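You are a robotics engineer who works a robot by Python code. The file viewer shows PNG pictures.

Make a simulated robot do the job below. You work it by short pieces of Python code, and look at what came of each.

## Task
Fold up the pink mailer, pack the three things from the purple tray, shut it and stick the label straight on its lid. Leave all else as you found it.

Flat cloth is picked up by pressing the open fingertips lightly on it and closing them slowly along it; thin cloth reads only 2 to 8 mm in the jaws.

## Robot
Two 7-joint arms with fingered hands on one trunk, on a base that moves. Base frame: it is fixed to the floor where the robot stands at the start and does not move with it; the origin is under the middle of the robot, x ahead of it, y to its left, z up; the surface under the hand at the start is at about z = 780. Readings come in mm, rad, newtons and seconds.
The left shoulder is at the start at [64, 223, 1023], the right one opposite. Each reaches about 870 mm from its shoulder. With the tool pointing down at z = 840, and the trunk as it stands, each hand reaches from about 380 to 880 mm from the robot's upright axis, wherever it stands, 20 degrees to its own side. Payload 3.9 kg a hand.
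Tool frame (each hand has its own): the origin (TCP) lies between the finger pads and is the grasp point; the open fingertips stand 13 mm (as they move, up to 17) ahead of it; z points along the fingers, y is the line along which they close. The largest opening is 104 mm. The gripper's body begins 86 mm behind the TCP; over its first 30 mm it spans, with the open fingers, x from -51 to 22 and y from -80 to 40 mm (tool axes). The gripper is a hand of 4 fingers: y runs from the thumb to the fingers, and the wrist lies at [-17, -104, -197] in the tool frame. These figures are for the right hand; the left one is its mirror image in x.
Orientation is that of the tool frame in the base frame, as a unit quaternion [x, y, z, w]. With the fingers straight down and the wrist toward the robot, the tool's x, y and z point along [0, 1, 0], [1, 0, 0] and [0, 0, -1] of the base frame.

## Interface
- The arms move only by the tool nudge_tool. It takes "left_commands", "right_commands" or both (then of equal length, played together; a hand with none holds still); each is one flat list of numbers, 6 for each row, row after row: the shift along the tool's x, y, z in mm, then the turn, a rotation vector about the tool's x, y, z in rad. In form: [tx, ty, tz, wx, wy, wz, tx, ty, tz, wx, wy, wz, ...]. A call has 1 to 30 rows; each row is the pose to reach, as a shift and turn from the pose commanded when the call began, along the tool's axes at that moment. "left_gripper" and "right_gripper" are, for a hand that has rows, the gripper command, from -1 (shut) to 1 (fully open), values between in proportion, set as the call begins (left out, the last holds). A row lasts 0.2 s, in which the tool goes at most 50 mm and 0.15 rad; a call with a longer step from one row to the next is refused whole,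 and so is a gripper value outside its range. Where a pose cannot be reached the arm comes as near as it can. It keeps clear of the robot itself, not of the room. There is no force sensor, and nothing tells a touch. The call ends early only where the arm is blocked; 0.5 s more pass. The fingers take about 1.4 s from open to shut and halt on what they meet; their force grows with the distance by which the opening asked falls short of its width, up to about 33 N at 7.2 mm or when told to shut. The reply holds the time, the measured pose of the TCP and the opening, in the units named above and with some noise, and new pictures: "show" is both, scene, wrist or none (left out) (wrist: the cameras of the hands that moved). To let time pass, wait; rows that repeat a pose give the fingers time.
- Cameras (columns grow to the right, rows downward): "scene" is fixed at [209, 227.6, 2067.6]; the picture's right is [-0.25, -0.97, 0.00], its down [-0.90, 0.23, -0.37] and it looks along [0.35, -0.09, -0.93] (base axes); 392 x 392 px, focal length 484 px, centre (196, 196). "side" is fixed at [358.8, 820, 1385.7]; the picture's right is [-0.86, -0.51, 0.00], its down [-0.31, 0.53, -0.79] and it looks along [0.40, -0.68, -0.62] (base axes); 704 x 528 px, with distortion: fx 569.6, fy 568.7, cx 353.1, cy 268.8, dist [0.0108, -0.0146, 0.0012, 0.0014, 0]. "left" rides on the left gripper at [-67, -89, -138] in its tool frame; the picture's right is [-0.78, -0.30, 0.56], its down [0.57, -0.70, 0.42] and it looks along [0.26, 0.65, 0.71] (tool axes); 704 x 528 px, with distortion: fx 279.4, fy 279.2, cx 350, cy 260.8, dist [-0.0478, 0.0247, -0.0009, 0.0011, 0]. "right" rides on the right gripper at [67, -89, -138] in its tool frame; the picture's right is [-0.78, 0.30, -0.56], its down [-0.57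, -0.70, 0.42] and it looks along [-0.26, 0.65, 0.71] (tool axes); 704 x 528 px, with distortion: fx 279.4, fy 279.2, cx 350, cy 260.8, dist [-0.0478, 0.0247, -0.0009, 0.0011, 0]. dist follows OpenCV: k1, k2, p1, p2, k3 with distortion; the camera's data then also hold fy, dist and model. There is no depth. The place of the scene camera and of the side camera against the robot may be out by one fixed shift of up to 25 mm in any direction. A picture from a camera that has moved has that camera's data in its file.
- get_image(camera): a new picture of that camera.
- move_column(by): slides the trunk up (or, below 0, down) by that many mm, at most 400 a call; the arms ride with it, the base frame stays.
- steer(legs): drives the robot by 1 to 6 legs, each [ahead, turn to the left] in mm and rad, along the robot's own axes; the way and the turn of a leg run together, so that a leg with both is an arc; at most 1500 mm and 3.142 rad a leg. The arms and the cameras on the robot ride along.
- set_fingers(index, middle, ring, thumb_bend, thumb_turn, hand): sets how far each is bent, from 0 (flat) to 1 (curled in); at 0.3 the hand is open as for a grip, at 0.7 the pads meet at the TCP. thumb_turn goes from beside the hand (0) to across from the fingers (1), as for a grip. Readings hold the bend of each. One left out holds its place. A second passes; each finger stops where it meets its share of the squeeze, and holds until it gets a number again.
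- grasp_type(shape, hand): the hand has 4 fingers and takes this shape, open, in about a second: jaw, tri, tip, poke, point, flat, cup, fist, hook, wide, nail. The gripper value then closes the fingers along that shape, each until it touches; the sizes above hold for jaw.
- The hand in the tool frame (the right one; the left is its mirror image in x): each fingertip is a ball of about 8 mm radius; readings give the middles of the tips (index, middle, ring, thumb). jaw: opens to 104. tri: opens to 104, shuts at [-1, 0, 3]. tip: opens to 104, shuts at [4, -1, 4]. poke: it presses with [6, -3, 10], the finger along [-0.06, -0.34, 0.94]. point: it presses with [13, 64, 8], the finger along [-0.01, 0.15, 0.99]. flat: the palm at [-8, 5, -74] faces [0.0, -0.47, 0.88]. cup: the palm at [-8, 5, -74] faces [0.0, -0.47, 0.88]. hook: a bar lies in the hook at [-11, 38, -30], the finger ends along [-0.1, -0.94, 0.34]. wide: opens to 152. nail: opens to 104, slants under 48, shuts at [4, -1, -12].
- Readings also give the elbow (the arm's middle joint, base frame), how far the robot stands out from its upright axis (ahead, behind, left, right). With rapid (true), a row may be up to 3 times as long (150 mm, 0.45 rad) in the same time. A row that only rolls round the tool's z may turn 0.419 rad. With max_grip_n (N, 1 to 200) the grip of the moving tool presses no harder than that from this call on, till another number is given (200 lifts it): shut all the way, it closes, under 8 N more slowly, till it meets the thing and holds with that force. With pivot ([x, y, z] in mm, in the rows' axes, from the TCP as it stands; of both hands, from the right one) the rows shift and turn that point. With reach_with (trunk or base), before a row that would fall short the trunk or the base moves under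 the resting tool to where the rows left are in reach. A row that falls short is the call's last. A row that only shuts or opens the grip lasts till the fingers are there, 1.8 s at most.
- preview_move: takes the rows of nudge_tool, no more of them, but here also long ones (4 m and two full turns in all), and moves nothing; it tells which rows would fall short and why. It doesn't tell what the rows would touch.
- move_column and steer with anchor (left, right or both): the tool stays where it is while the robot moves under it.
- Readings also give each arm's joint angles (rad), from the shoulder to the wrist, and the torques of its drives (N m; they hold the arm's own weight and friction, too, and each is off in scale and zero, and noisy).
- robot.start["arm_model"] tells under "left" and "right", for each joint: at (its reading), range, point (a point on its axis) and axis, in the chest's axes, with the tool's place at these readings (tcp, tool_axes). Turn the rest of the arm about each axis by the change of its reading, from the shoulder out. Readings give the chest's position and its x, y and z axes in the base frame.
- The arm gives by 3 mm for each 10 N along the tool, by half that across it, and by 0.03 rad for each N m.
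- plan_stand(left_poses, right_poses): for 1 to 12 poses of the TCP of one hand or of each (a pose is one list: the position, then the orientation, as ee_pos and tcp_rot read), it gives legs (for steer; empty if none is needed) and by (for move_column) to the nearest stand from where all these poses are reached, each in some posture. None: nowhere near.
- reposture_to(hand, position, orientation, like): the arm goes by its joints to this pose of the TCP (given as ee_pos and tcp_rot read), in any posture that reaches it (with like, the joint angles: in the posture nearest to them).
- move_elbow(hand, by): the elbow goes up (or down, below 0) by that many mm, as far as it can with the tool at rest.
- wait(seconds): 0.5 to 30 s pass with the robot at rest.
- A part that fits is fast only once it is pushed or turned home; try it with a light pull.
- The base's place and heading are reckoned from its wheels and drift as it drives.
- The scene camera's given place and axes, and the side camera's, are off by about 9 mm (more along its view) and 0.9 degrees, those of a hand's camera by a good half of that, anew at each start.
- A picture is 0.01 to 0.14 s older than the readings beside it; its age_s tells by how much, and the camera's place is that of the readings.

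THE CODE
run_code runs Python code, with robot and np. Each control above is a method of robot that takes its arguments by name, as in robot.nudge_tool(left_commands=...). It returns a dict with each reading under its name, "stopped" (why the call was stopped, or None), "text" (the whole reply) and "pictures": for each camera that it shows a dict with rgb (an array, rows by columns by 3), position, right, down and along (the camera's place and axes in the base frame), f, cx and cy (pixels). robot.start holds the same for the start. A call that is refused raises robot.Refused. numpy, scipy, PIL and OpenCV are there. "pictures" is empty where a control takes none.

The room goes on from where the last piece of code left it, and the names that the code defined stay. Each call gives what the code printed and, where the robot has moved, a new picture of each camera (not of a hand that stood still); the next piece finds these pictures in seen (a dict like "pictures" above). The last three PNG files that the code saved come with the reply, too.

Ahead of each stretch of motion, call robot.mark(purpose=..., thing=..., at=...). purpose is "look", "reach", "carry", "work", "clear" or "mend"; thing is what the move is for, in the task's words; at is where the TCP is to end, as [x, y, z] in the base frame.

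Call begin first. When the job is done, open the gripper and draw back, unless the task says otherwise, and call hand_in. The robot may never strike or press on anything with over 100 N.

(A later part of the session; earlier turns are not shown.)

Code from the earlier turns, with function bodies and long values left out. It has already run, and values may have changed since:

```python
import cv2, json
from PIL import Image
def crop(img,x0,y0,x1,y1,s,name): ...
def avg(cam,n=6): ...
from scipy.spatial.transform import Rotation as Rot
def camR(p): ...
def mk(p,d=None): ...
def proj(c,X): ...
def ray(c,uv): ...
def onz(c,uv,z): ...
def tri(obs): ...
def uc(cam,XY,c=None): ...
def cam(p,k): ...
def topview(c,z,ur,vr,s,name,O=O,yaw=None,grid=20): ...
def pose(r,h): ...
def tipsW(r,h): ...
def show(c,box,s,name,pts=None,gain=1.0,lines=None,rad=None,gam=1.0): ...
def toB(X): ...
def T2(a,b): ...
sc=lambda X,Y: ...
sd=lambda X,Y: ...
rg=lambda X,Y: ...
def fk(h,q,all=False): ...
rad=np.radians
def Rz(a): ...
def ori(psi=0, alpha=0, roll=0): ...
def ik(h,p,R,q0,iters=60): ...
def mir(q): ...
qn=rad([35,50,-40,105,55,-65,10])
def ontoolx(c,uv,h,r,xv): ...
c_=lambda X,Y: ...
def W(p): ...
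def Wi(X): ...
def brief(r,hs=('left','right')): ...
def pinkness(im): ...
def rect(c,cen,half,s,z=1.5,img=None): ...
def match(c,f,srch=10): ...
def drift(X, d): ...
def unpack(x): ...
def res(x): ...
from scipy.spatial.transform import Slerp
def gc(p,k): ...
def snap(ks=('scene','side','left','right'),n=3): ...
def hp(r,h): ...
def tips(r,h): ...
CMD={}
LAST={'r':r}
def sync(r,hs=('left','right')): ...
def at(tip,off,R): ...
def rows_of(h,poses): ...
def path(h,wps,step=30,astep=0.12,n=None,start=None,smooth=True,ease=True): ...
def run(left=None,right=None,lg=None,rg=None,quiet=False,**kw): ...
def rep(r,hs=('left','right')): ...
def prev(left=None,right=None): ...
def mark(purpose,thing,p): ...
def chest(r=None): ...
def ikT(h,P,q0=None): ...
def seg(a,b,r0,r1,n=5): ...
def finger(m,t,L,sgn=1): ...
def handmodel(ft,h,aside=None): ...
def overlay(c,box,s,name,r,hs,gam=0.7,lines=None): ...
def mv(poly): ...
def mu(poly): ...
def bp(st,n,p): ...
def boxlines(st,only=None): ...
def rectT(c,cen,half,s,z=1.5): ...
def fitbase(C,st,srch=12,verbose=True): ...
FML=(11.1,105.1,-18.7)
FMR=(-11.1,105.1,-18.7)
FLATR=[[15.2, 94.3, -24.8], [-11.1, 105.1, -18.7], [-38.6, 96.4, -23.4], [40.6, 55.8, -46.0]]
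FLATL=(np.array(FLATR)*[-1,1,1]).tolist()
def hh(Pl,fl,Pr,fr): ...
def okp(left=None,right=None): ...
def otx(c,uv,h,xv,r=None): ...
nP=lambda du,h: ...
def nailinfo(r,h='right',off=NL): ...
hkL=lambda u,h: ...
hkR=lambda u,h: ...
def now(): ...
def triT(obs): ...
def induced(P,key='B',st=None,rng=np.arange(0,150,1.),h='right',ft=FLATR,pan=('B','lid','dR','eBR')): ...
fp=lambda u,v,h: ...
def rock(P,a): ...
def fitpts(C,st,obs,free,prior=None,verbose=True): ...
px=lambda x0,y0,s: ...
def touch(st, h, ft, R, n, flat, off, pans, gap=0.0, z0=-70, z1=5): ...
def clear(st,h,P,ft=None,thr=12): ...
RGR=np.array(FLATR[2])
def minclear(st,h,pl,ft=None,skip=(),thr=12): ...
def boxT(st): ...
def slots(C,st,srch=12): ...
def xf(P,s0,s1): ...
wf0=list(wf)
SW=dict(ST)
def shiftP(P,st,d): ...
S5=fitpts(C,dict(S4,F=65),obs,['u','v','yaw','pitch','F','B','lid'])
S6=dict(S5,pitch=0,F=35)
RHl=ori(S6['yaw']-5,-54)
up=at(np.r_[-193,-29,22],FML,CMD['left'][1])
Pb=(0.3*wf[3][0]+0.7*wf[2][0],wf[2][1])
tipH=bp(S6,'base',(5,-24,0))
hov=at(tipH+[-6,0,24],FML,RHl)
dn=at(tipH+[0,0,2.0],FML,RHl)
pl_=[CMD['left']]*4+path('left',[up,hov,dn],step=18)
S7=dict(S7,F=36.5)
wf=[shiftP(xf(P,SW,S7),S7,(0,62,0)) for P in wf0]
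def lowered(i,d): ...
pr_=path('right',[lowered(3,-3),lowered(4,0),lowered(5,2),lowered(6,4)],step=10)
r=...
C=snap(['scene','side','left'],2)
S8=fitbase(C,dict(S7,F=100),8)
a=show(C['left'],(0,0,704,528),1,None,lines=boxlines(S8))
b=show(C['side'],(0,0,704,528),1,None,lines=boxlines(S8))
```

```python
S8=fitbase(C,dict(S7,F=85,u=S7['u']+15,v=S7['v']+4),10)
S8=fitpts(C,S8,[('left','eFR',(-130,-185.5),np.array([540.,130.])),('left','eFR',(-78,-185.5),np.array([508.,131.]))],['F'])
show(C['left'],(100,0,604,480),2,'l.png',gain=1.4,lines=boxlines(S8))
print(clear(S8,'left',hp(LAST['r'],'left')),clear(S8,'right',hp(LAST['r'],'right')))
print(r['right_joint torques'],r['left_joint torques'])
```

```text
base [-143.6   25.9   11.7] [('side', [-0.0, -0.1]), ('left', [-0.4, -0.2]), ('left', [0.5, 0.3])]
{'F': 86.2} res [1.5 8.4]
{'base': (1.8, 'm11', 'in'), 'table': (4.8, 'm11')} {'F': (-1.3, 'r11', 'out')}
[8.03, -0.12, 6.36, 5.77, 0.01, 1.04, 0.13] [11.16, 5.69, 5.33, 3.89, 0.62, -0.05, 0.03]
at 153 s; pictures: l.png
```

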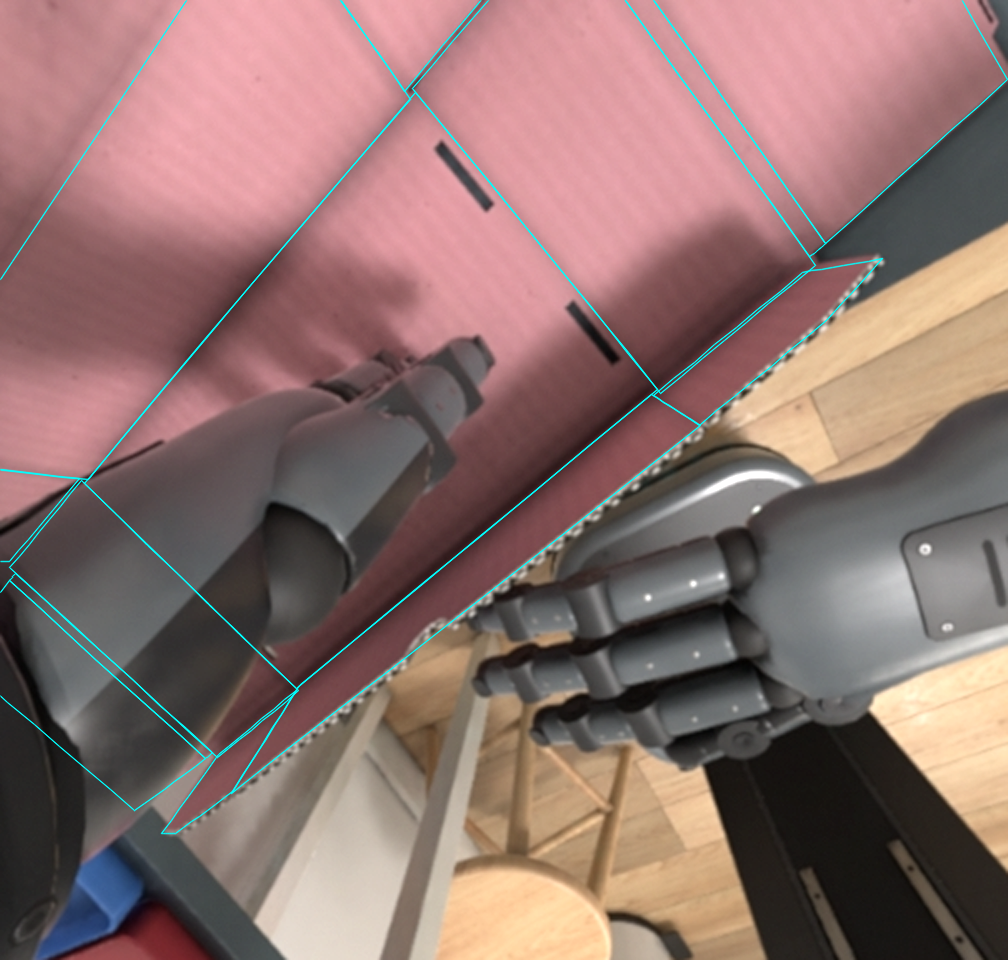

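```python
S8=dict(S8,F=86)
def ringpose(st,F_,R,r_=60,vr=-30):
    return touch(dict(st,F=F_),'right',FLATR,R,'F',(-74-r_,vr),RGR,('F',))
Sx=dict(S8,u=S8['u']+3,v=S8['v']+0.6)
wf=[xf(P,SW,Sx) for P in wf0]
arc=[ringpose(Sx,F_,wf[i][1],r_) for F_,i,r_ in ((100,6,58),(115,7,58),(130,8,59),(142,9,60),(151,9,61))]
pr_=path('right',arc,step=9); N=len(pr_)
fw=shiftP(CMD['left'],S8,(14,0,3))
k=int(N*0.45); pl_=[CMD['left']]*k+path('left',[fw],n=N-k-2)
print(N,[np.round(P[0]+P[1]@RGR) for P in arc])
print(clear(dict(Sx,F=145),'left',fw,FLATL,10),hh(fw,FLATL,arc[-1],FLATR),clear(dict(Sx,F=145),'right',arc[-1],FLATR,10))
if okp(left=pl_,right=pr_):
    mark('work','pink mailer: set the front crease',arc[-1][0])
    r=run(left=pl_,right=pr_)
C=snap(['scene','side','left','right'],2)
S9=fitbase(C,dict(Sx,F=145),10)
a=show(C['left'],(0,0,704,528),1,None,lines=boxlines(S9)); b=show(C['side'],(0,0,704,528),1,None,lines=boxlines(S9))
Image.fromarray(np.hstack([a,b])).save('w.png'); print(r['left_fingertips'],r['right_fingertips'])
```

```text
10 [array([-206.,  -18.,   59.]), array([-191.,  -15.,   57.]), array([-177.,  -12.,   51.]), array([-166.,  -10.,   44.]), array([-159.,   -8.,   38.])]
{'base': (-4.5, 'm11', 'in'), 'F': (2.9, 'm7', 'in'), 'table': (-1.5, 'm11')} (8, 'm7', 'r11') {'F': (-6.4, 'r11', 'out')}
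left tcp [-210.8  -16.6   82.3] err [1.2 2.1 3.3] aerr [ 0.3 -1.1  0.3] gap 96.1 q [ 53.  48. -57. 111.  86. -99.  77.] elb [-329.  291.  281.]
    tips [[-131.8, -21.9, 22.6], [-142.5, 4.8, 9.8], [-137.8, 33.9, 19.8], [-134.5, -45.7, 66.0]] bend [0.01, 0.05, 0.0, 0.33, 0.0]
right tcp [-209.2  -87.4   -9.8] err [-2.3  0.3  4.4] aerr [ 1.3 -1.   1. ] gap 96.0 q [  5.  25. -30. 117.  65. -65. -48.] elb [-514. -425.  107.]
    tips [[-219.7, -3.7, 45.4], [-190.2, 5.0, 42.9], [-163.1, -5.6, 49.9], [-247.0, -45.7, 53.0]] bend [0.0, 0.0, 0.0, 0.71, 0.0]
base [-139.7   27.1   11.4] [('side', [0.0, -0.2]), ('left', [-0.0, 0.2])]
[[-17.0, 94.3, -25.6], [10.9, 100.5, -12.5], [39.0, 98.0, -25.6], [-40.1, 55.9, -46.9]] [[17.5, 96.1, -25.0], [-11.1, 105.9, -18.4], [-39.1, 100.5, -27.3], [40.6, 56.9, -47.2]]
at 156 s; pictures: scene, right, left, side, w.png
```

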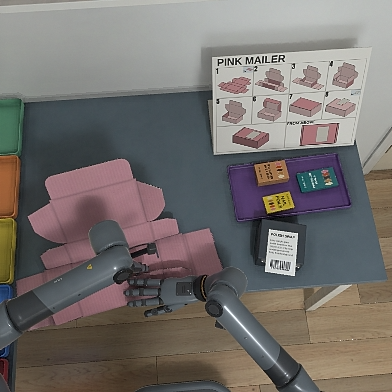

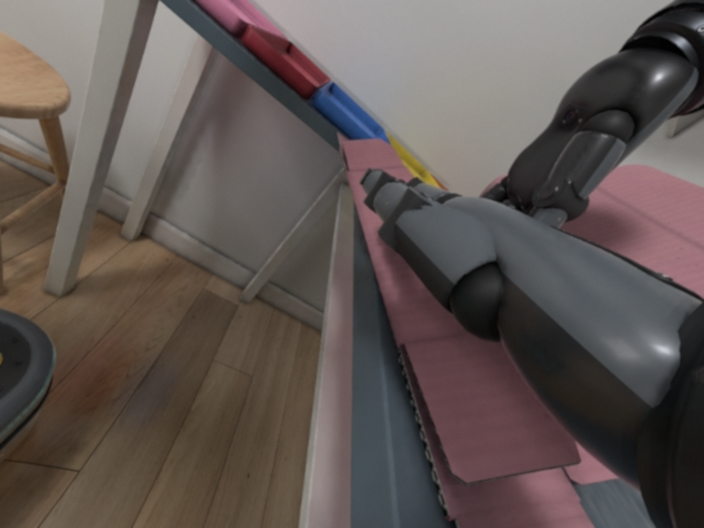

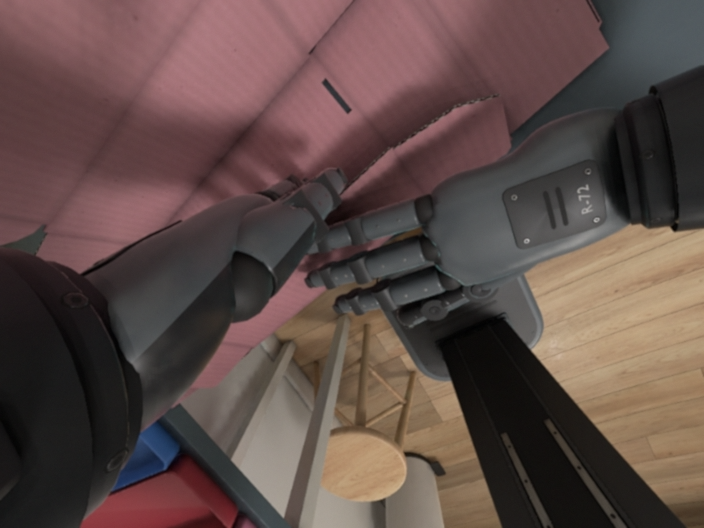

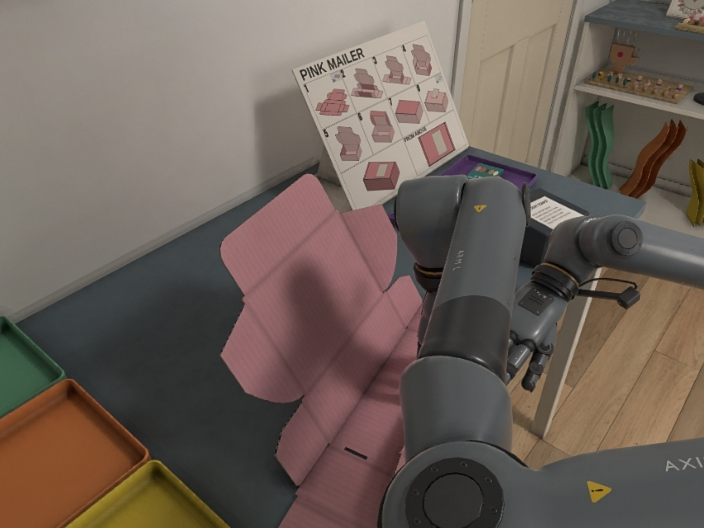

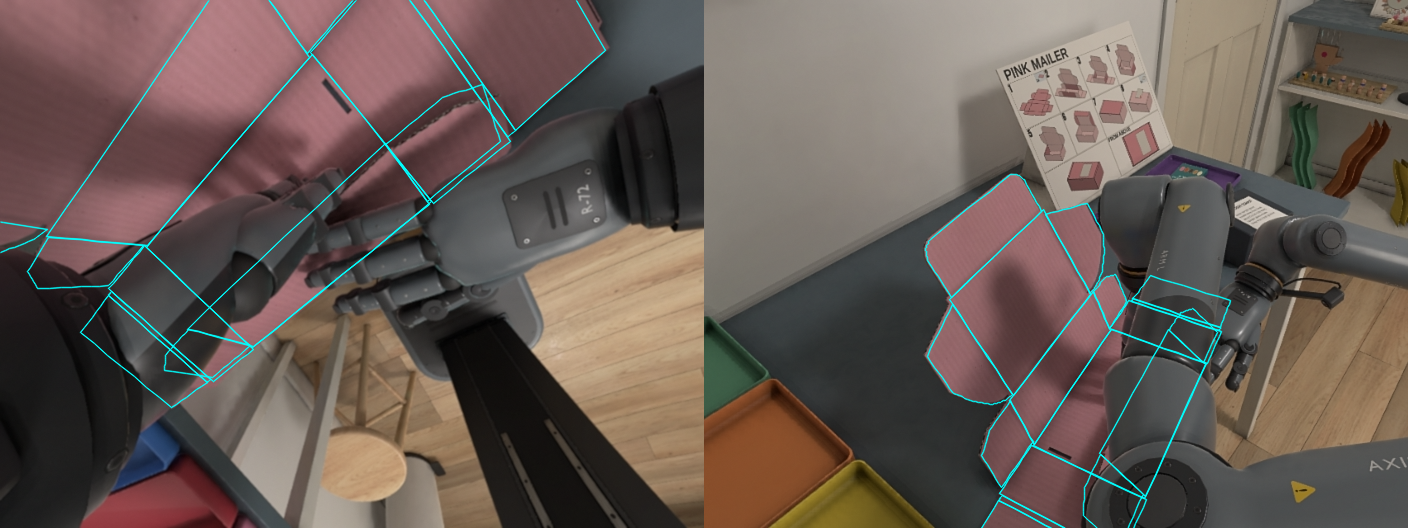

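```python
show(C['left'],(300,0,704,300),3,'l.png',gain=1.4)
show(C['right'],(300,100,704,528),2,'r.png',gain=1.4,lines=boxlines(dict(S9,F=133)))
for F_ in (128,131,134,137,140): print(F_,clear(dict(S9,F=F_),'right',hp(r,'right'),None,8),proj(C['left'],bp(dict(S9,F=F_),'eFR',(-130,-185.5,0))))
print(r['right_joint torques'])
```

```text
128 {'F': (-8.3, 'r10', 'in')} [[500.   94.1]]
131 {'F': (-8.0, 'r11', 'in')} [[496.7  91.9]]
134 {'F': (-6.9, 'r11', 'out')} [[493.4  89.9]]
137 {'F': (-3.4, 'r11', 'out')} [[490.2  88.1]]
140 {'F': (0.1, 'r11', 'out')} [[487.1  86.5]]
[7.89, 1.32, 6.61, 2.93, -0.95, 0.4, 0.27]
at 156 s; pictures: l.png, r.png
```

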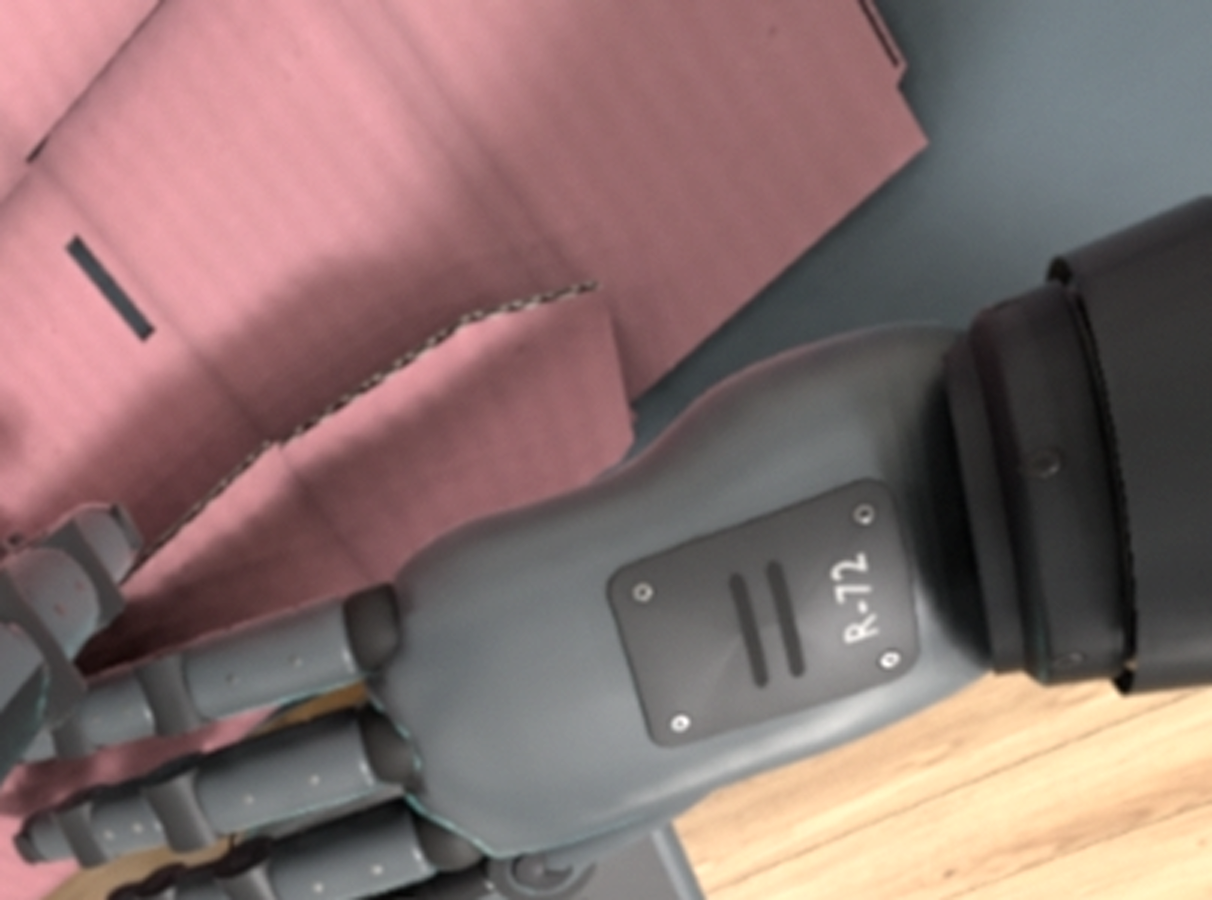

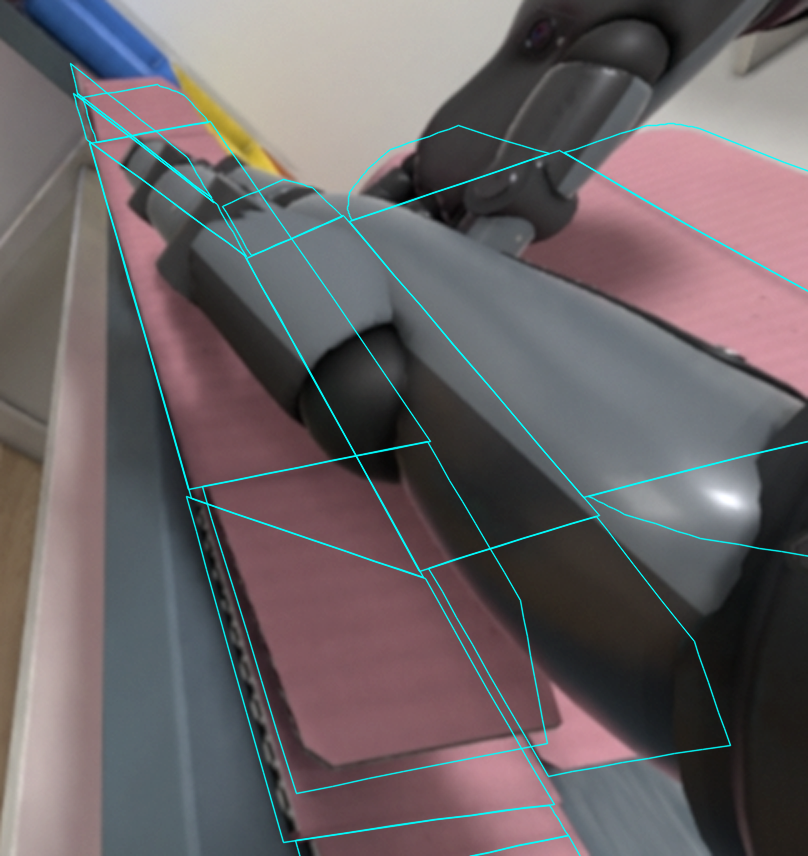

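```python
S9=dict(S9,F=72)
back=[ringpose(S9,F_,wf[i][1],r_,vr) for F_,i,r_,vr in ((130,8,59,-32),(105,6,59,-40),(80,5,60,-55),(58,4,62,-75))]
JAWR=[[12,59,3],[-11,60,4],[-35,60,0],[0,-60,1]]; JAWL=(np.array(JAWR)*[-1,1,1]).tolist()
stage=(np.array([-335.,-255,105]),ori(20,0))
mid=(np.array([-345.,-175,45]),Slerp([0,1],Rot.from_matrix([back[-1][1],stage[1]]))(0.45).as_matrix())
pr_=path('right',back+[mid,stage],step=22,astep=0.13)
print(len(pr_),minclear(dict(S9,F=70),'right',pr_[8:],FLATR,thr=25),[hh(CMD['left'],FLATL,P,FLATR)[0] for P in pr_])
print(np.degrees(ikT('right',stage,np.array(LAST['r']['right_joint angles']))[0]).round(),okp(right=pr_))
```

```text
18 {} [18, 31, 46, 59, 71, 85, 94, 104, 115, 122, 128, 130, 133, 140, 148, 158, 166, 174]
PREVIEW right hand would fall short: row 12, 13, 14, 15, 16, 17, 18 (row 12: joint 4 at its end (1 is at the shoulder); short by 6.0 mm and 0.052 rad; the last pose is in reach with the trunk moved by 100.0 mm; with reach_with the robot looks for a place from which the rows are in reach)
right fingertips at the last pose, as now bent (base frame): [[384.0, 122.0, 910.0], [399.0, 97.0, 904.0], [398.0, 68.0, 912.0], [340.0, 138.0, 932.0]]
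[-49.  -2. -39. 143. -15. -88. -18.] False
at 156 s; pictures: scene, side
```

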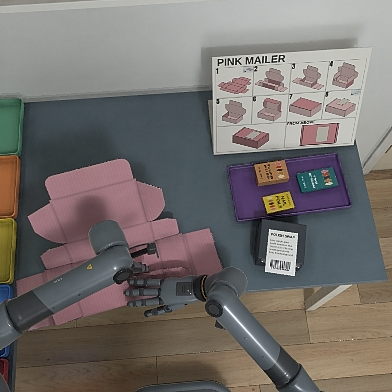

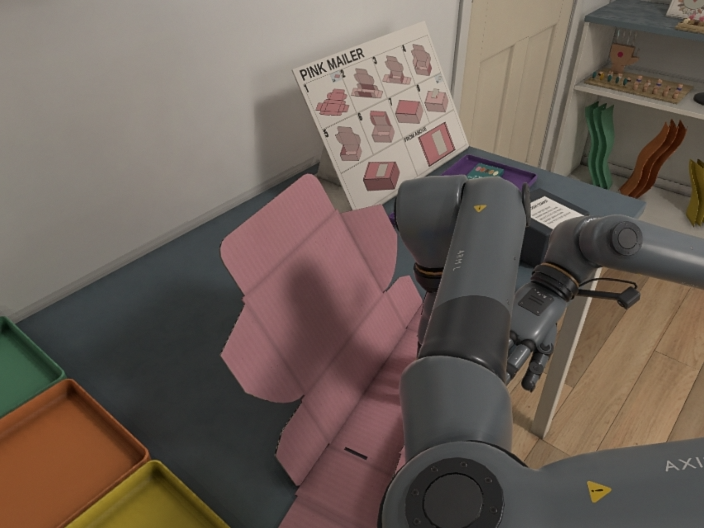

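```python
pr_=path('right',back,step=16,astep=0.13)
if okp(right=pr_):
    mark('clear','pink mailer: front wall',back[-1][0])
    r=run(right=pr_)
C=snap(['scene','side','left','right'],2)
S10=fitbase(C,dict(S9,F=78),10)
a=show(C['left'],(0,0,704,528),1,None,lines=boxlines(S10)); b=show(C['side'],(0,0,704,528),1,None,lines=boxlines(S10))
Image.fromarray(np.hstack([a,b])).save('w.png'); show(C['left'],(100,0,604,480),2,'l.png',gain=1.4)
```

```text
right tcp [-282.7 -131.2  -27.3] err [ 0.2 -2.4  0.7] aerr [ 0.  -0.4  0.2] gap 96.0 q [-16.  29. -18. 122.  90. -62. -74.] elb [-617. -450.  118.]
    tips [[-293.9, -66.6, 49.3], [-264.2, -57.9, 50.0], [-236.3, -71.9, 48.4], [-321.6, -108.7, 44.1]] bend [0.0, 0.0, 0.0, 0.71, 0.0]
base [-136.7   28.2   12. ] [('scene', [-0.1, -0.4]), ('side', [0.0, 0.4]), ('left', [0.3, -0.0]), ('left', [-0.2, 0.1])]
at 158 s; pictures: scene, right, side, w.png, l.png
```

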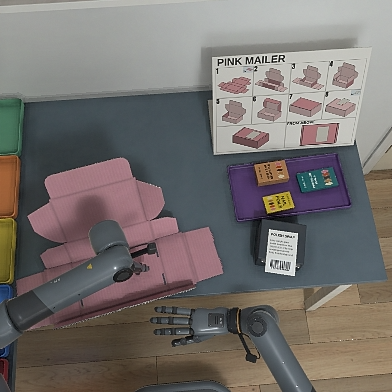

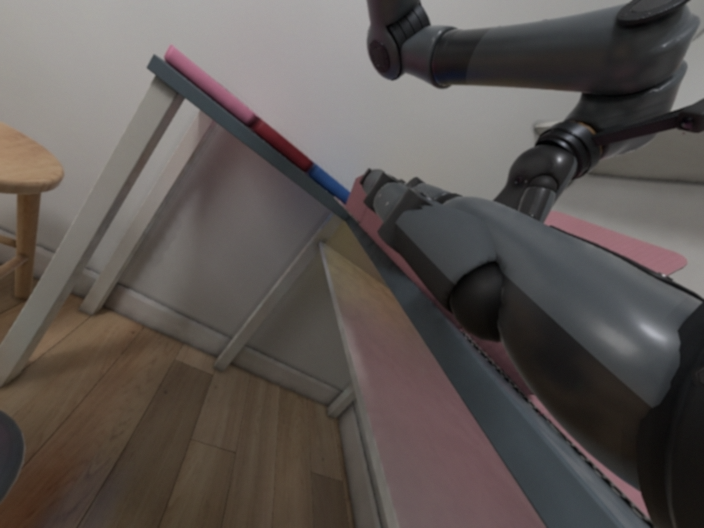

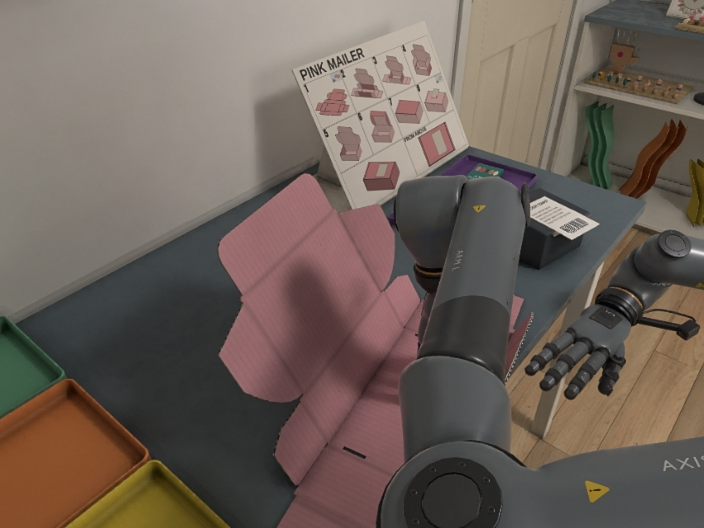

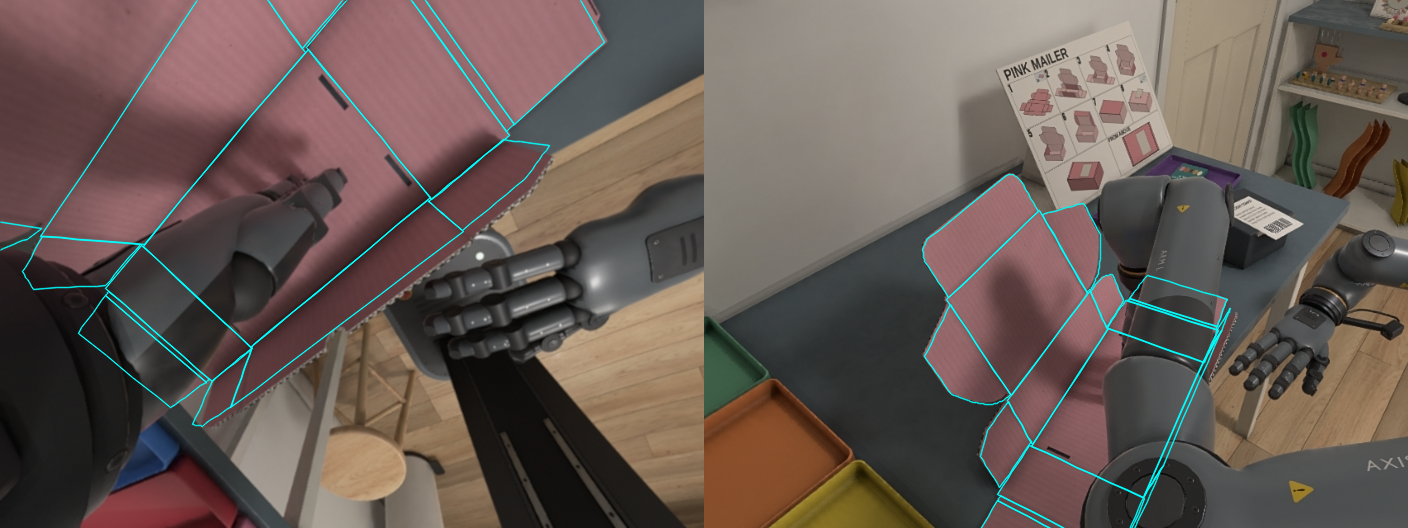

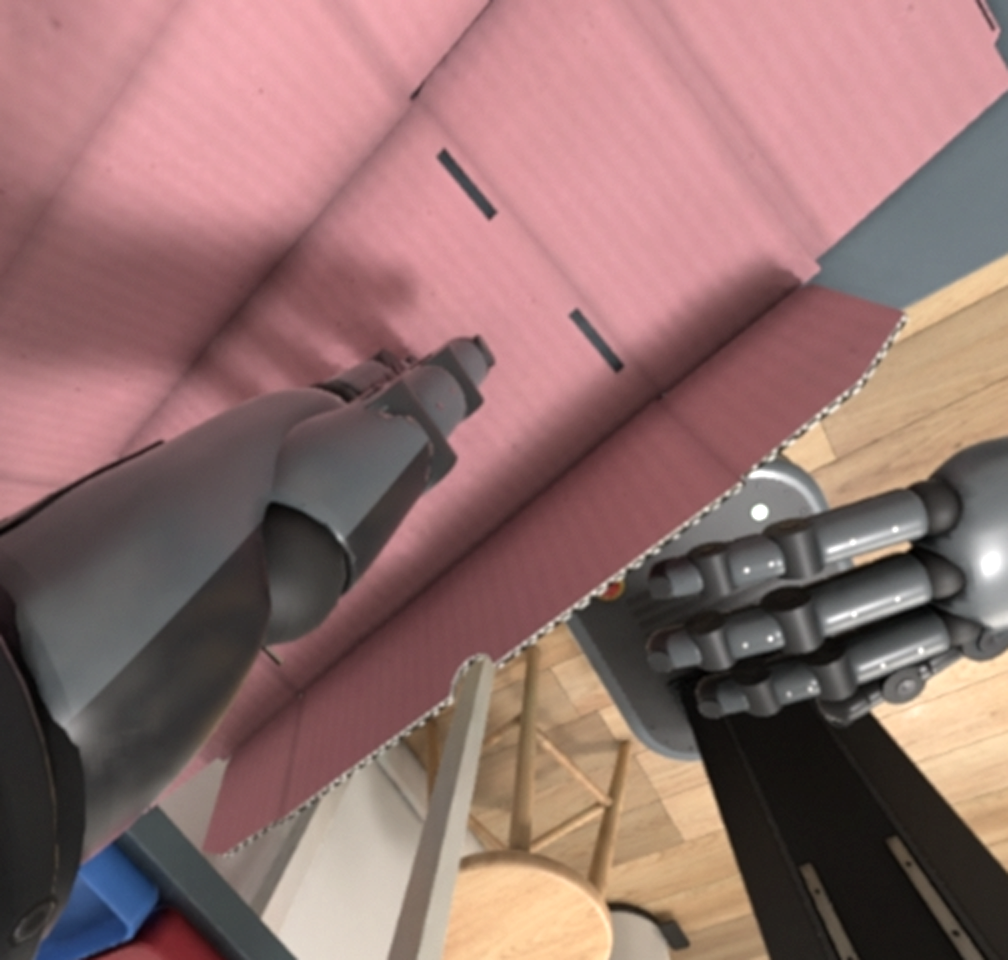

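```python
pl=px(100,0,2)
obs=[('left','eFR',(-130,-185.5),pl(904,316)),('left','F',(-147,-115),pl(746,476)),('left','F',(-147,115),pl(283,818)),('left','eFL',(-130,185.5),pl(205,850)),('left','F',(-147,15),pl(452,701)),('left','F',(-147,-15),pl(499,665))]
S10=fitpts(C,S10,obs[:4],['F','eFR','eFL']); ST=dict(S10)
print({k:round(float(v),1) for k,v in ST.items()})
print(np.degrees(qn))
```

```text
{'F': 70.1, 'eFR': -1.4, 'eFL': -2.2} res [3.1 4.5 3.1 3.2]
{'u': -136.7, 'v': 28.2, 'yaw': 12.0, 'B': 64.6, 'lid': -6.6, 'dR': 26.7, 'dL': 0.0, 'tilt': 0.0, 'eBL': -1.0, 'eBR': -1.0, 'F': 70.1, 'pitch': 0.0, 'roll': 0.0, 'eFR': -1.4, 'eFL': -2.2}
[ 35.  50. -40. 105.  55. -65.  10.]
at 158 s; pictures: none, as the robot has not moved
```

```python
def mirP(P,v0): 
    M=np.diag([1.,-1,1]); return (np.array([P[0][0],2*v0-P[0][1],P[0][2]]),M@P[1]@np.diag([-1.,1,1]))
KP={'hold':(np.array([-160.,8,13]),ori(0,0)),'eb0':(np.array([-90.,-169,38]),ori(0,5,30)),'eb1':(np.array([-150.,-75,38]),ori(0,5,25)),
'ef0':(np.array([-320.,-169,40]),ori(0,5,5)),'ef1':(np.array([-240.,-75,40]),ori(0,5,5)),
'lift0':at((-225,-235,-12),FMR,ori(30,32)),'lift1':at((-225,-120,135),FMR,ori(30,25)),
'p0':(np.array([-174.,-190,80]),ori(90,40)),'p1':(np.array([-174.,-90,65]),ori(90,40)),'p2':(np.array([-174.,-107,35]),ori(90,0)),'W1':(np.array([-174.,-110,35]),ori(0,0,45))}
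def ikS(h,P,du,dz,q0=None):
    return ikT(h,(P[0]-[du,0,dz],P[1]),q0)
for du,dz in ((0,0),(0,120),(-90,0),(-90,80),(-160,0),(-160,80)):
    out=[]
    for h in ('right','left'):
        row=[]
        for k,P in KP.items():
            if h=='left': P=mirP(P,8)
            q,e,ea,J,mg=ikS(h,P,du,dz)
            row.append(f"{k}:{'X%d'%e if e>2 or ea>1 else int(mg)}")
        print(du,dz,h,' '.join(row))
```

```text
0 0 right hold:22 eb0:25 eb1:22 ef0:X14 ef1:17 lift0:21 lift1:X44 p0:34 p1:34 p2:27 W1:17
0 0 left hold:18 eb0:28 eb1:13 ef0:X73 ef1:X16 lift0:32 lift1:X25 p0:19 p1:30 p2:28 W1:17
0 120 right hold:29 eb0:43 eb1:41 ef0:18 ef1:34 lift0:33 lift1:19 p0:41 p1:49 p2:41 W1:36
0 120 left hold:37 eb0:44 eb1:31 ef0:15 ef1:19 lift0:50 lift1:16 p0:17 p1:28 p2:41 W1:35
-90 0 right hold:32 eb0:43 eb1:37 ef0:7 ef1:27 lift0:31 lift1:3 p0:37 p1:47 p2:48 W1:31
-90 0 left hold:34 eb0:46 eb1:29 ef0:2 ef1:12 lift0:40 lift1:5 p0:14 p1:26 p2:41 W1:33
-90 80 right hold:30 eb0:49 eb1:42 ef0:18 ef1:37 lift0:43 lift1:17 p0:36 p1:44 p2:55 W1:43
-90 80 left hold:45 eb0:57 eb1:39 ef0:14 ef1:23 lift0:58 lift1:16 p0:11 p1:24 p2:45 W1:44
-160 0 right hold:31 eb0:51 eb1:45 ef0:15 ef1:34 lift0:38 lift1:12 p0:32 p1:41 p2:46 W1:45
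-160 0 left hold:44 eb0:65 eb1:44 ef0:11 ef1:24 lift0:49 lift1:13 p0:X14 p1:20 p2:37 W1:48
-160 80 right hold:25 eb0:46 eb1:40 ef0:27 ef1:42 lift0:55 lift1:24 p0:29 p1:36 p2:46 W1:46
-160 80 left hold:49 eb0:61 eb1:54 ef0:22 ef1:35 lift0:68 lift1:23 p0:X38 p1:X15 p2:40 W1:60
at 158 s; pictures: none, as the robot has not moved
```

```python
for h in ('left','right'):
    P=hp(LAST['r'],h); print(h,minclear(ST,h,[(P[0]+[0,0,z],P[1]) for z in range(5,140,10)],None,thr=15))
mark('clear','pink mailer',CMD['left'][0]+[0,0,130])
r=robot.move_column(by=130); LAST['r']=r; print(r['stopped'],r['chest position'])
for h in ('left','right'): print(h,hp(r,h)[0]-CMD[h][0]); CMD[h]=(CMD[h][0]+[0,0,130],CMD[h][1])
rep(r)
```

```text
left {'base': (3.5, 'm11', 0), 'table': (6.5, 'm11', 0)}
right {'F': (10.6, 'r11', 1)}
None [24.0, 296.5, 1281.8]
left [  0.3   1.7 130.1]
right [  1.3  -1.4 129.7]
left tcp [-211.7  -17.   209.1] err [0.3 1.7 0.1] aerr [-0.1  0.3  0.2] gap 96.1 q [ 53.  48. -57. 111.  87. -98.  77.] elb [-331.  294.  411.]
    tips [[-134.2, -22.8, 147.5], [-137.4, 5.9, 134.8], [-140.3, 32.9, 144.4], [-135.9, -46.3, 191.1]] bend [0.01, 0.0, 0.0, 0.33, 0.0]
right tcp [-281.7 -130.2  101.7] err [ 1.3 -1.4 -0.3] aerr [ 0.2 -0.   0.2] gap 96.0 q [-16.  29. -18. 121.  89. -62. -74.] elb [-615. -446.  248.]
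    tips [[-292.3, -65.9, 178.6], [-262.6, -57.2, 179.1], [-234.8, -71.1, 177.3], [-320.1, -107.9, 173.4]] bend [0.0, 0.0, 0.0, 0.71, 0.0]
at 160 s; pictures: scene, right, left, side
```

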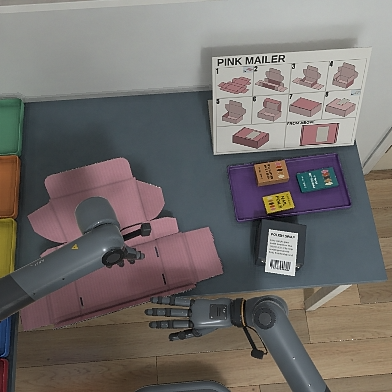

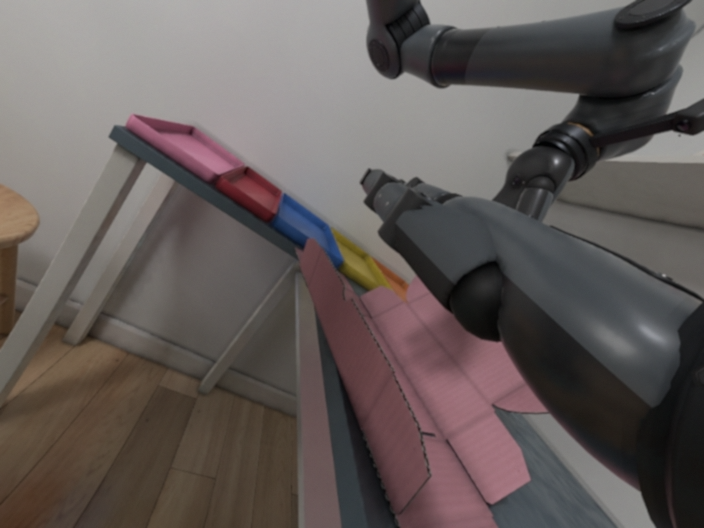

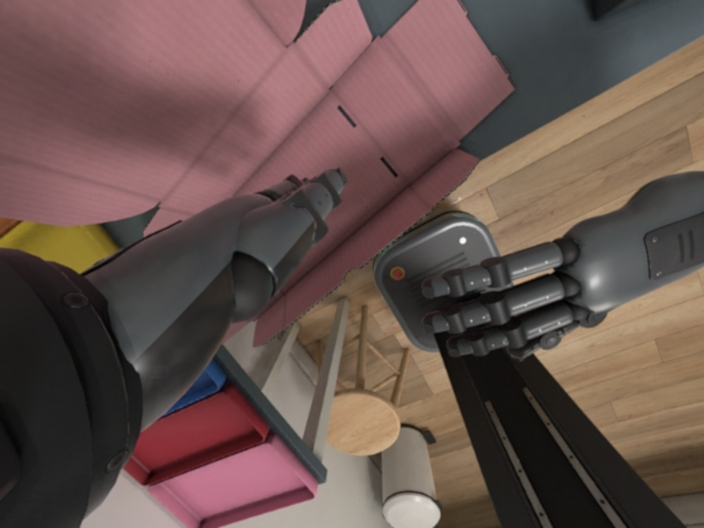

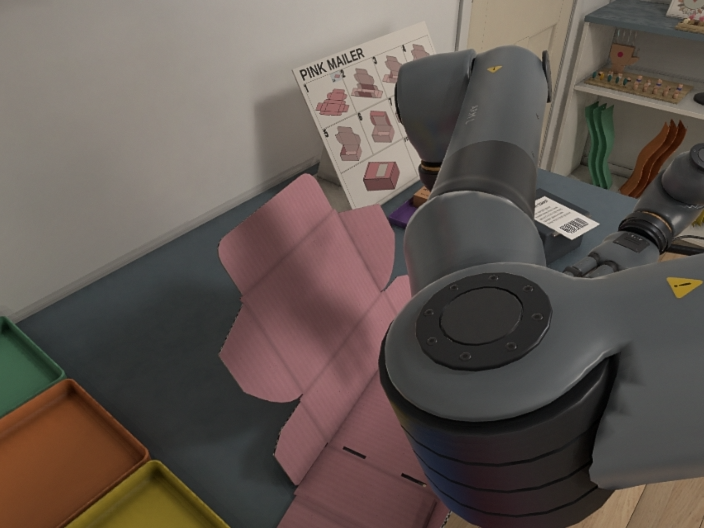

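```python
mark('reach','pink mailer: front wall',bp(ST,'F',(-122,-55,0)))
r=robot.grasp_type(shape='jaw',hand='right'); r=robot.grasp_type(shape='jaw',hand='left'); LAST['r']=r
print(r['left_fingertips'],r['right_fingertips'],r['left_bend'])
C=snap(['scene','side','left','right'],2)
ST=fitbase(C,ST,8)
def hshow(c,h,box,s,name):
    P=hp(LAST['r'],h); S_,rr=handmodel(LAST['r'][h+'_fingertips'],h); X=P[0]+S_@P[1].T
    x0,y0,x1,y1=box; im=show(c,box,s,None,gain=1.7)
    for x,q in zip(X,rr):
        d=(x-c['t'])@c['R'][:,2]
        if d<30: continue
        p=(proj(c,x)[0]-[x0,y0])*s
        if np.abs(p).max()<1e4: cv2.circle(im,(int(p[0]),int(p[1])),int(q*c['K'][0,0]/d*s),(0,255,0),1)
    if name: Image.fromarray(im).save(name)
    return im
hshow(C['left'],'right',(380,120,704,420),3,'l.png'); hshow(C['right'],'left',(400,0,704,300),3,'r.png')
```

```text
[[-12.1, 59.9, 2.5], [11.4, 64.4, 3.9], [34.9, 66.5, -1.2], [-9.9, -52.0, 4.4]] [[12.0, 59.8, 3.9], [-11.0, 59.6, 4.4], [-35.6, 60.0, 0.3], [0.0, -60.3, 0.7]] [0.3, 0.28, 0.25, 0.33, 0.92]
base [-136.7   28.    11.6] [('scene', [-0.2, -0.5]), ('scene', [-0.8, -0.1]), ('scene', [-0.3, 0.0]), ('side', [0.7, 0.2]), ('side', [-0.4, 0.5]), ('left', [0.3, -0.4]), ('left', [0.7, 0.2])]
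at 162 s; pictures: scene, right, left, side, l.png, r.png
```

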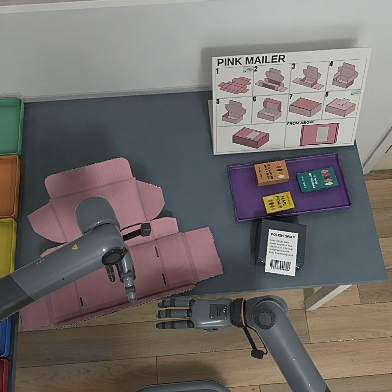

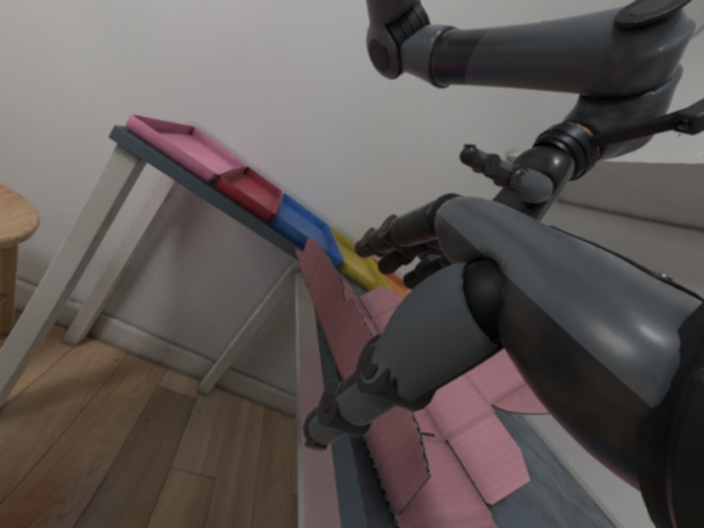

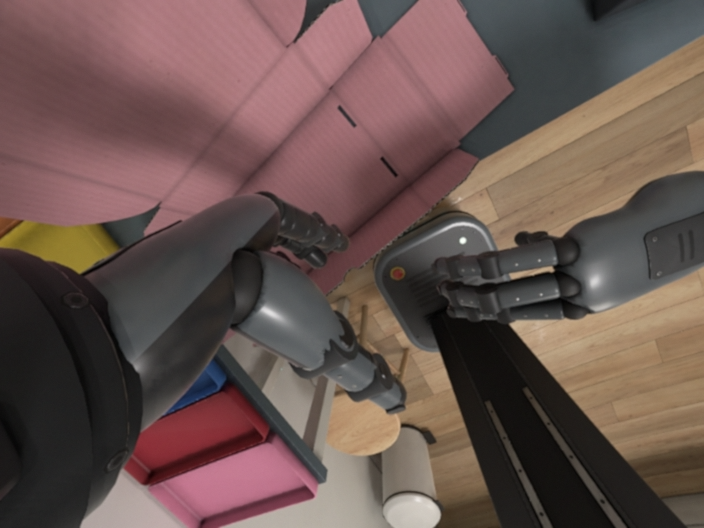

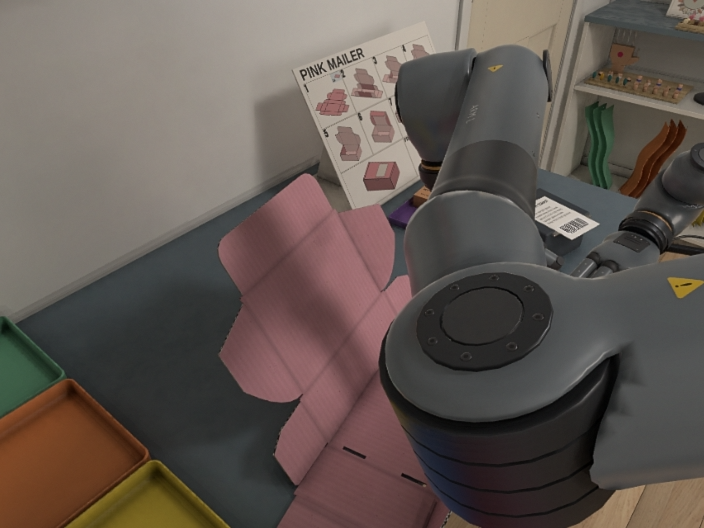

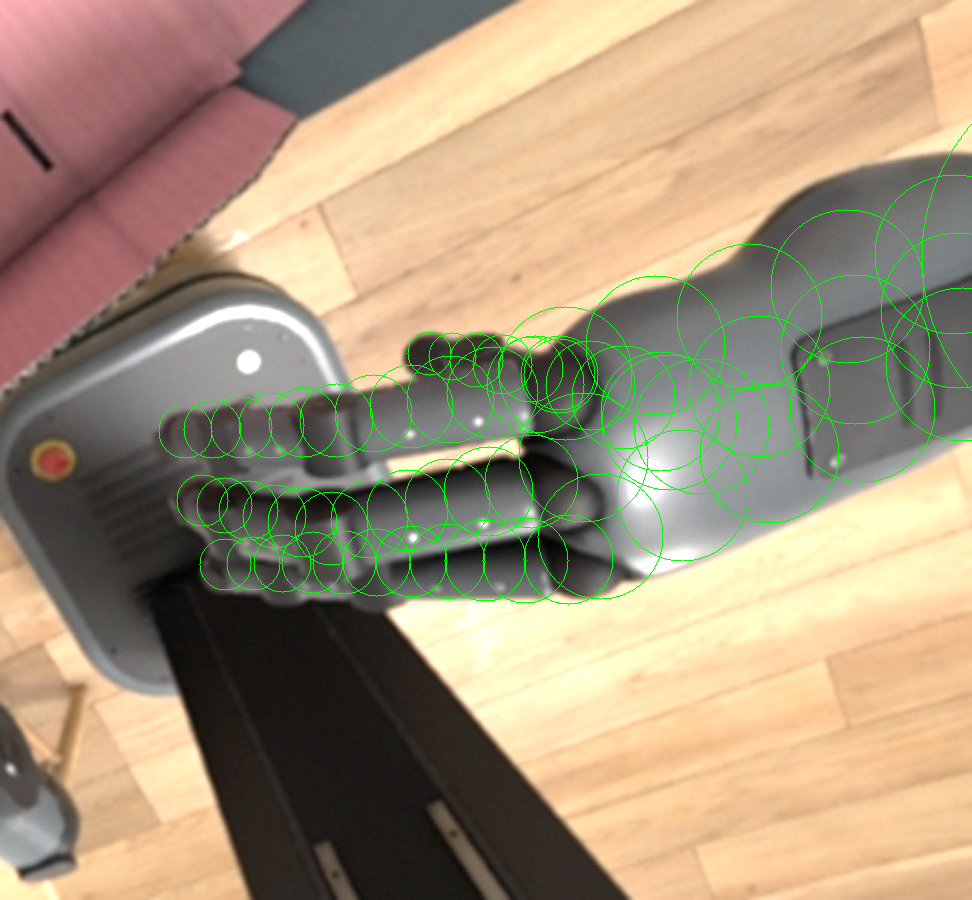

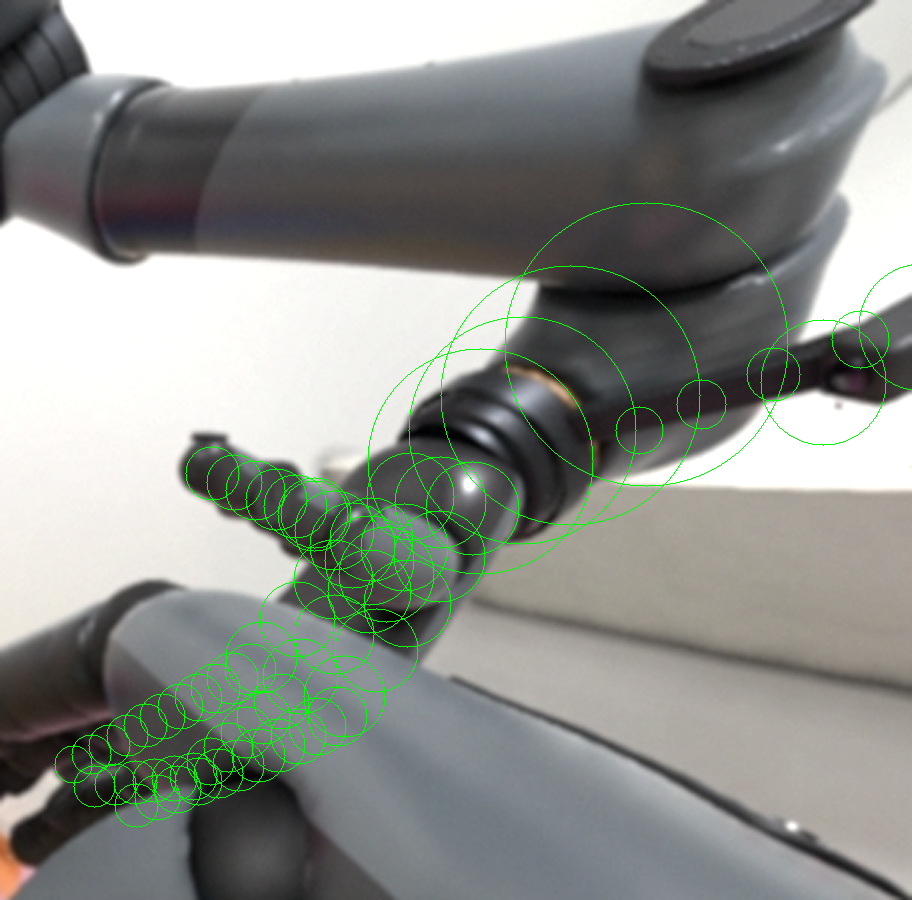

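```python
JS=np.array([[7,8,4],[-11,8,4],[-30,8,0],[0,-9,3.]])
def jaw(g,h='right'):
    s=(g+1)/2; t=JS+(np.array(JAWR,float)-JS)*s; t[:,2]+=4*4*s*(1-s)
    return t*([1,1,1] if h=='right' else [-1,1,1])
Rp=ori(ST['yaw'],20); Pp=(bp(ST,'F',(-74-48,-45,0)),Rp); Pa=(Pp[0]-Rp[:,2]*55,Rp)
Ls=(np.array([-165.,195,150]),ori(0,0,-22))
pr_=path('right',[(Pa[0]+[-15,-25,18],Slerp([0,1],Rot.from_matrix([CMD['right'][1],Rp]))(0.8).as_matrix()),Pa,Pp],step=25,astep=0.14)
pl_=path('left',[Ls],n=13)
N=len(pr_); pl_+=[pl_[-1]]*(N-len(pl_))
print(N,minclear(ST,'right',pr_,jaw(0),thr=20),minclear(ST,'left',pl_,jaw(0,'left'),thr=30),[hh(a,jaw(0,'left'),b,jaw(0))[0] for a,b in zip(pl_,pr_)])
print(okp(left=pl_,right=pr_))
```

```text
14 {} {} [98, 107, 112, 120, 129, 138, 145, 153, 159, 162, 172, 183, 195, 196]
PREVIEW right hand would fall short: row 8 (row 8: the arm would meet the robot's body; short by 5.0 mm and 0.052 rad; another posture of the arm reaches the last pose; with reach_with the robot looks for a place from which the rows are in reach)
left fingertips at the last pose, as now bent (base frame): [[591.0, 486.0, 933.0], [597.0, 506.0, 923.0], [602.0, 529.0, 918.0], [479.0, 512.0, 930.0]]
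right fingertips at the last pose, as now bent (base frame): [[502.0, 300.0, 844.0], [504.0, 277.0, 843.0], [504.0, 253.0, 847.0], [390.0, 284.0, 804.0]]
False
at 162 s; pictures: scene, side
```

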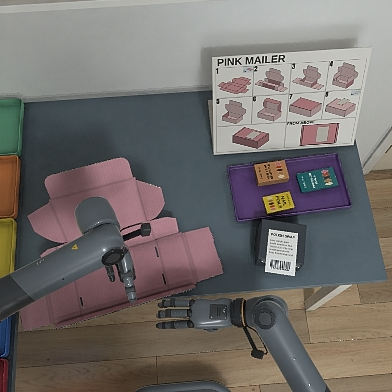

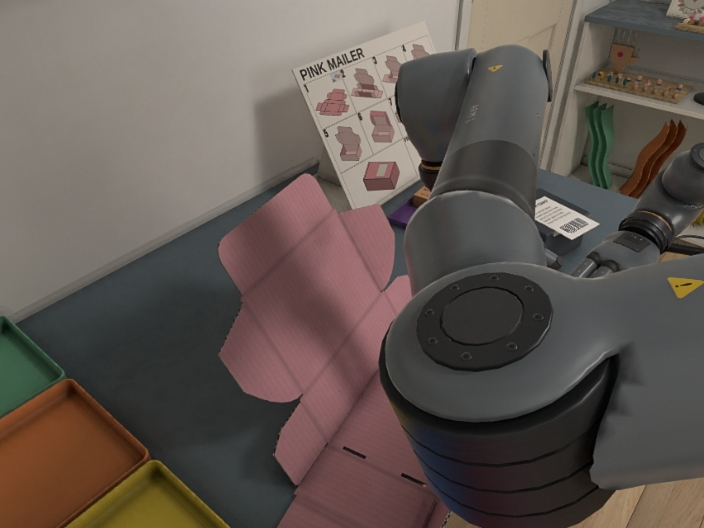

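```python
def prev(h,poses):
    t=robot.preview_move(**{h+'_commands':rows_of(h,poses)})['text']
    return 'ok' if 'fall short' not in t else t.split('\n')[0][:230]
Ls0=CMD['left']
for al in (10,0):
    Rp=ori(ST['yaw'],al); Pp=(bp(dict(ST,F=90-al),'F',(-74-48,-60,0)),Rp); Pa=(Pp[0]-Rp[:,2]*55,Rp)
    SG=dict(ST,u=-173,v=5,yaw=0)
    print(al,prev('right',[Pa,Pp,xf(Pp,ST,SG)]))
for k in ('ef0','ef1','eb0','lift0','lift1','p0'): print(k,prev('right',[KP[k]]))
print(prev('right',[(KP['ef0'][0],ori(20,0,0))]),prev('right',[(KP['ef0'][0],ori(0,0,20))]))
```

```text
10 ok
0 ok
ef0 right hand would fall short: row 1 (row 1: the arm would meet the robot's body; short by 11.0 mm and 0.209 rad; another posture of the arm reaches the last pose; with reach_with the robot looks for a place from which the rows are 
ef1 right hand would fall short: row 1 (row 1: the arm would meet the robot's body; short by 20.0 mm and 0.332 rad; another posture of the arm reaches the last pose; with reach_with the robot looks for a place from which the rows are 
eb0 ok
lift0 ok
lift1 ok
p0 ok
ok ok
at 162 s; pictures: scene, side
```

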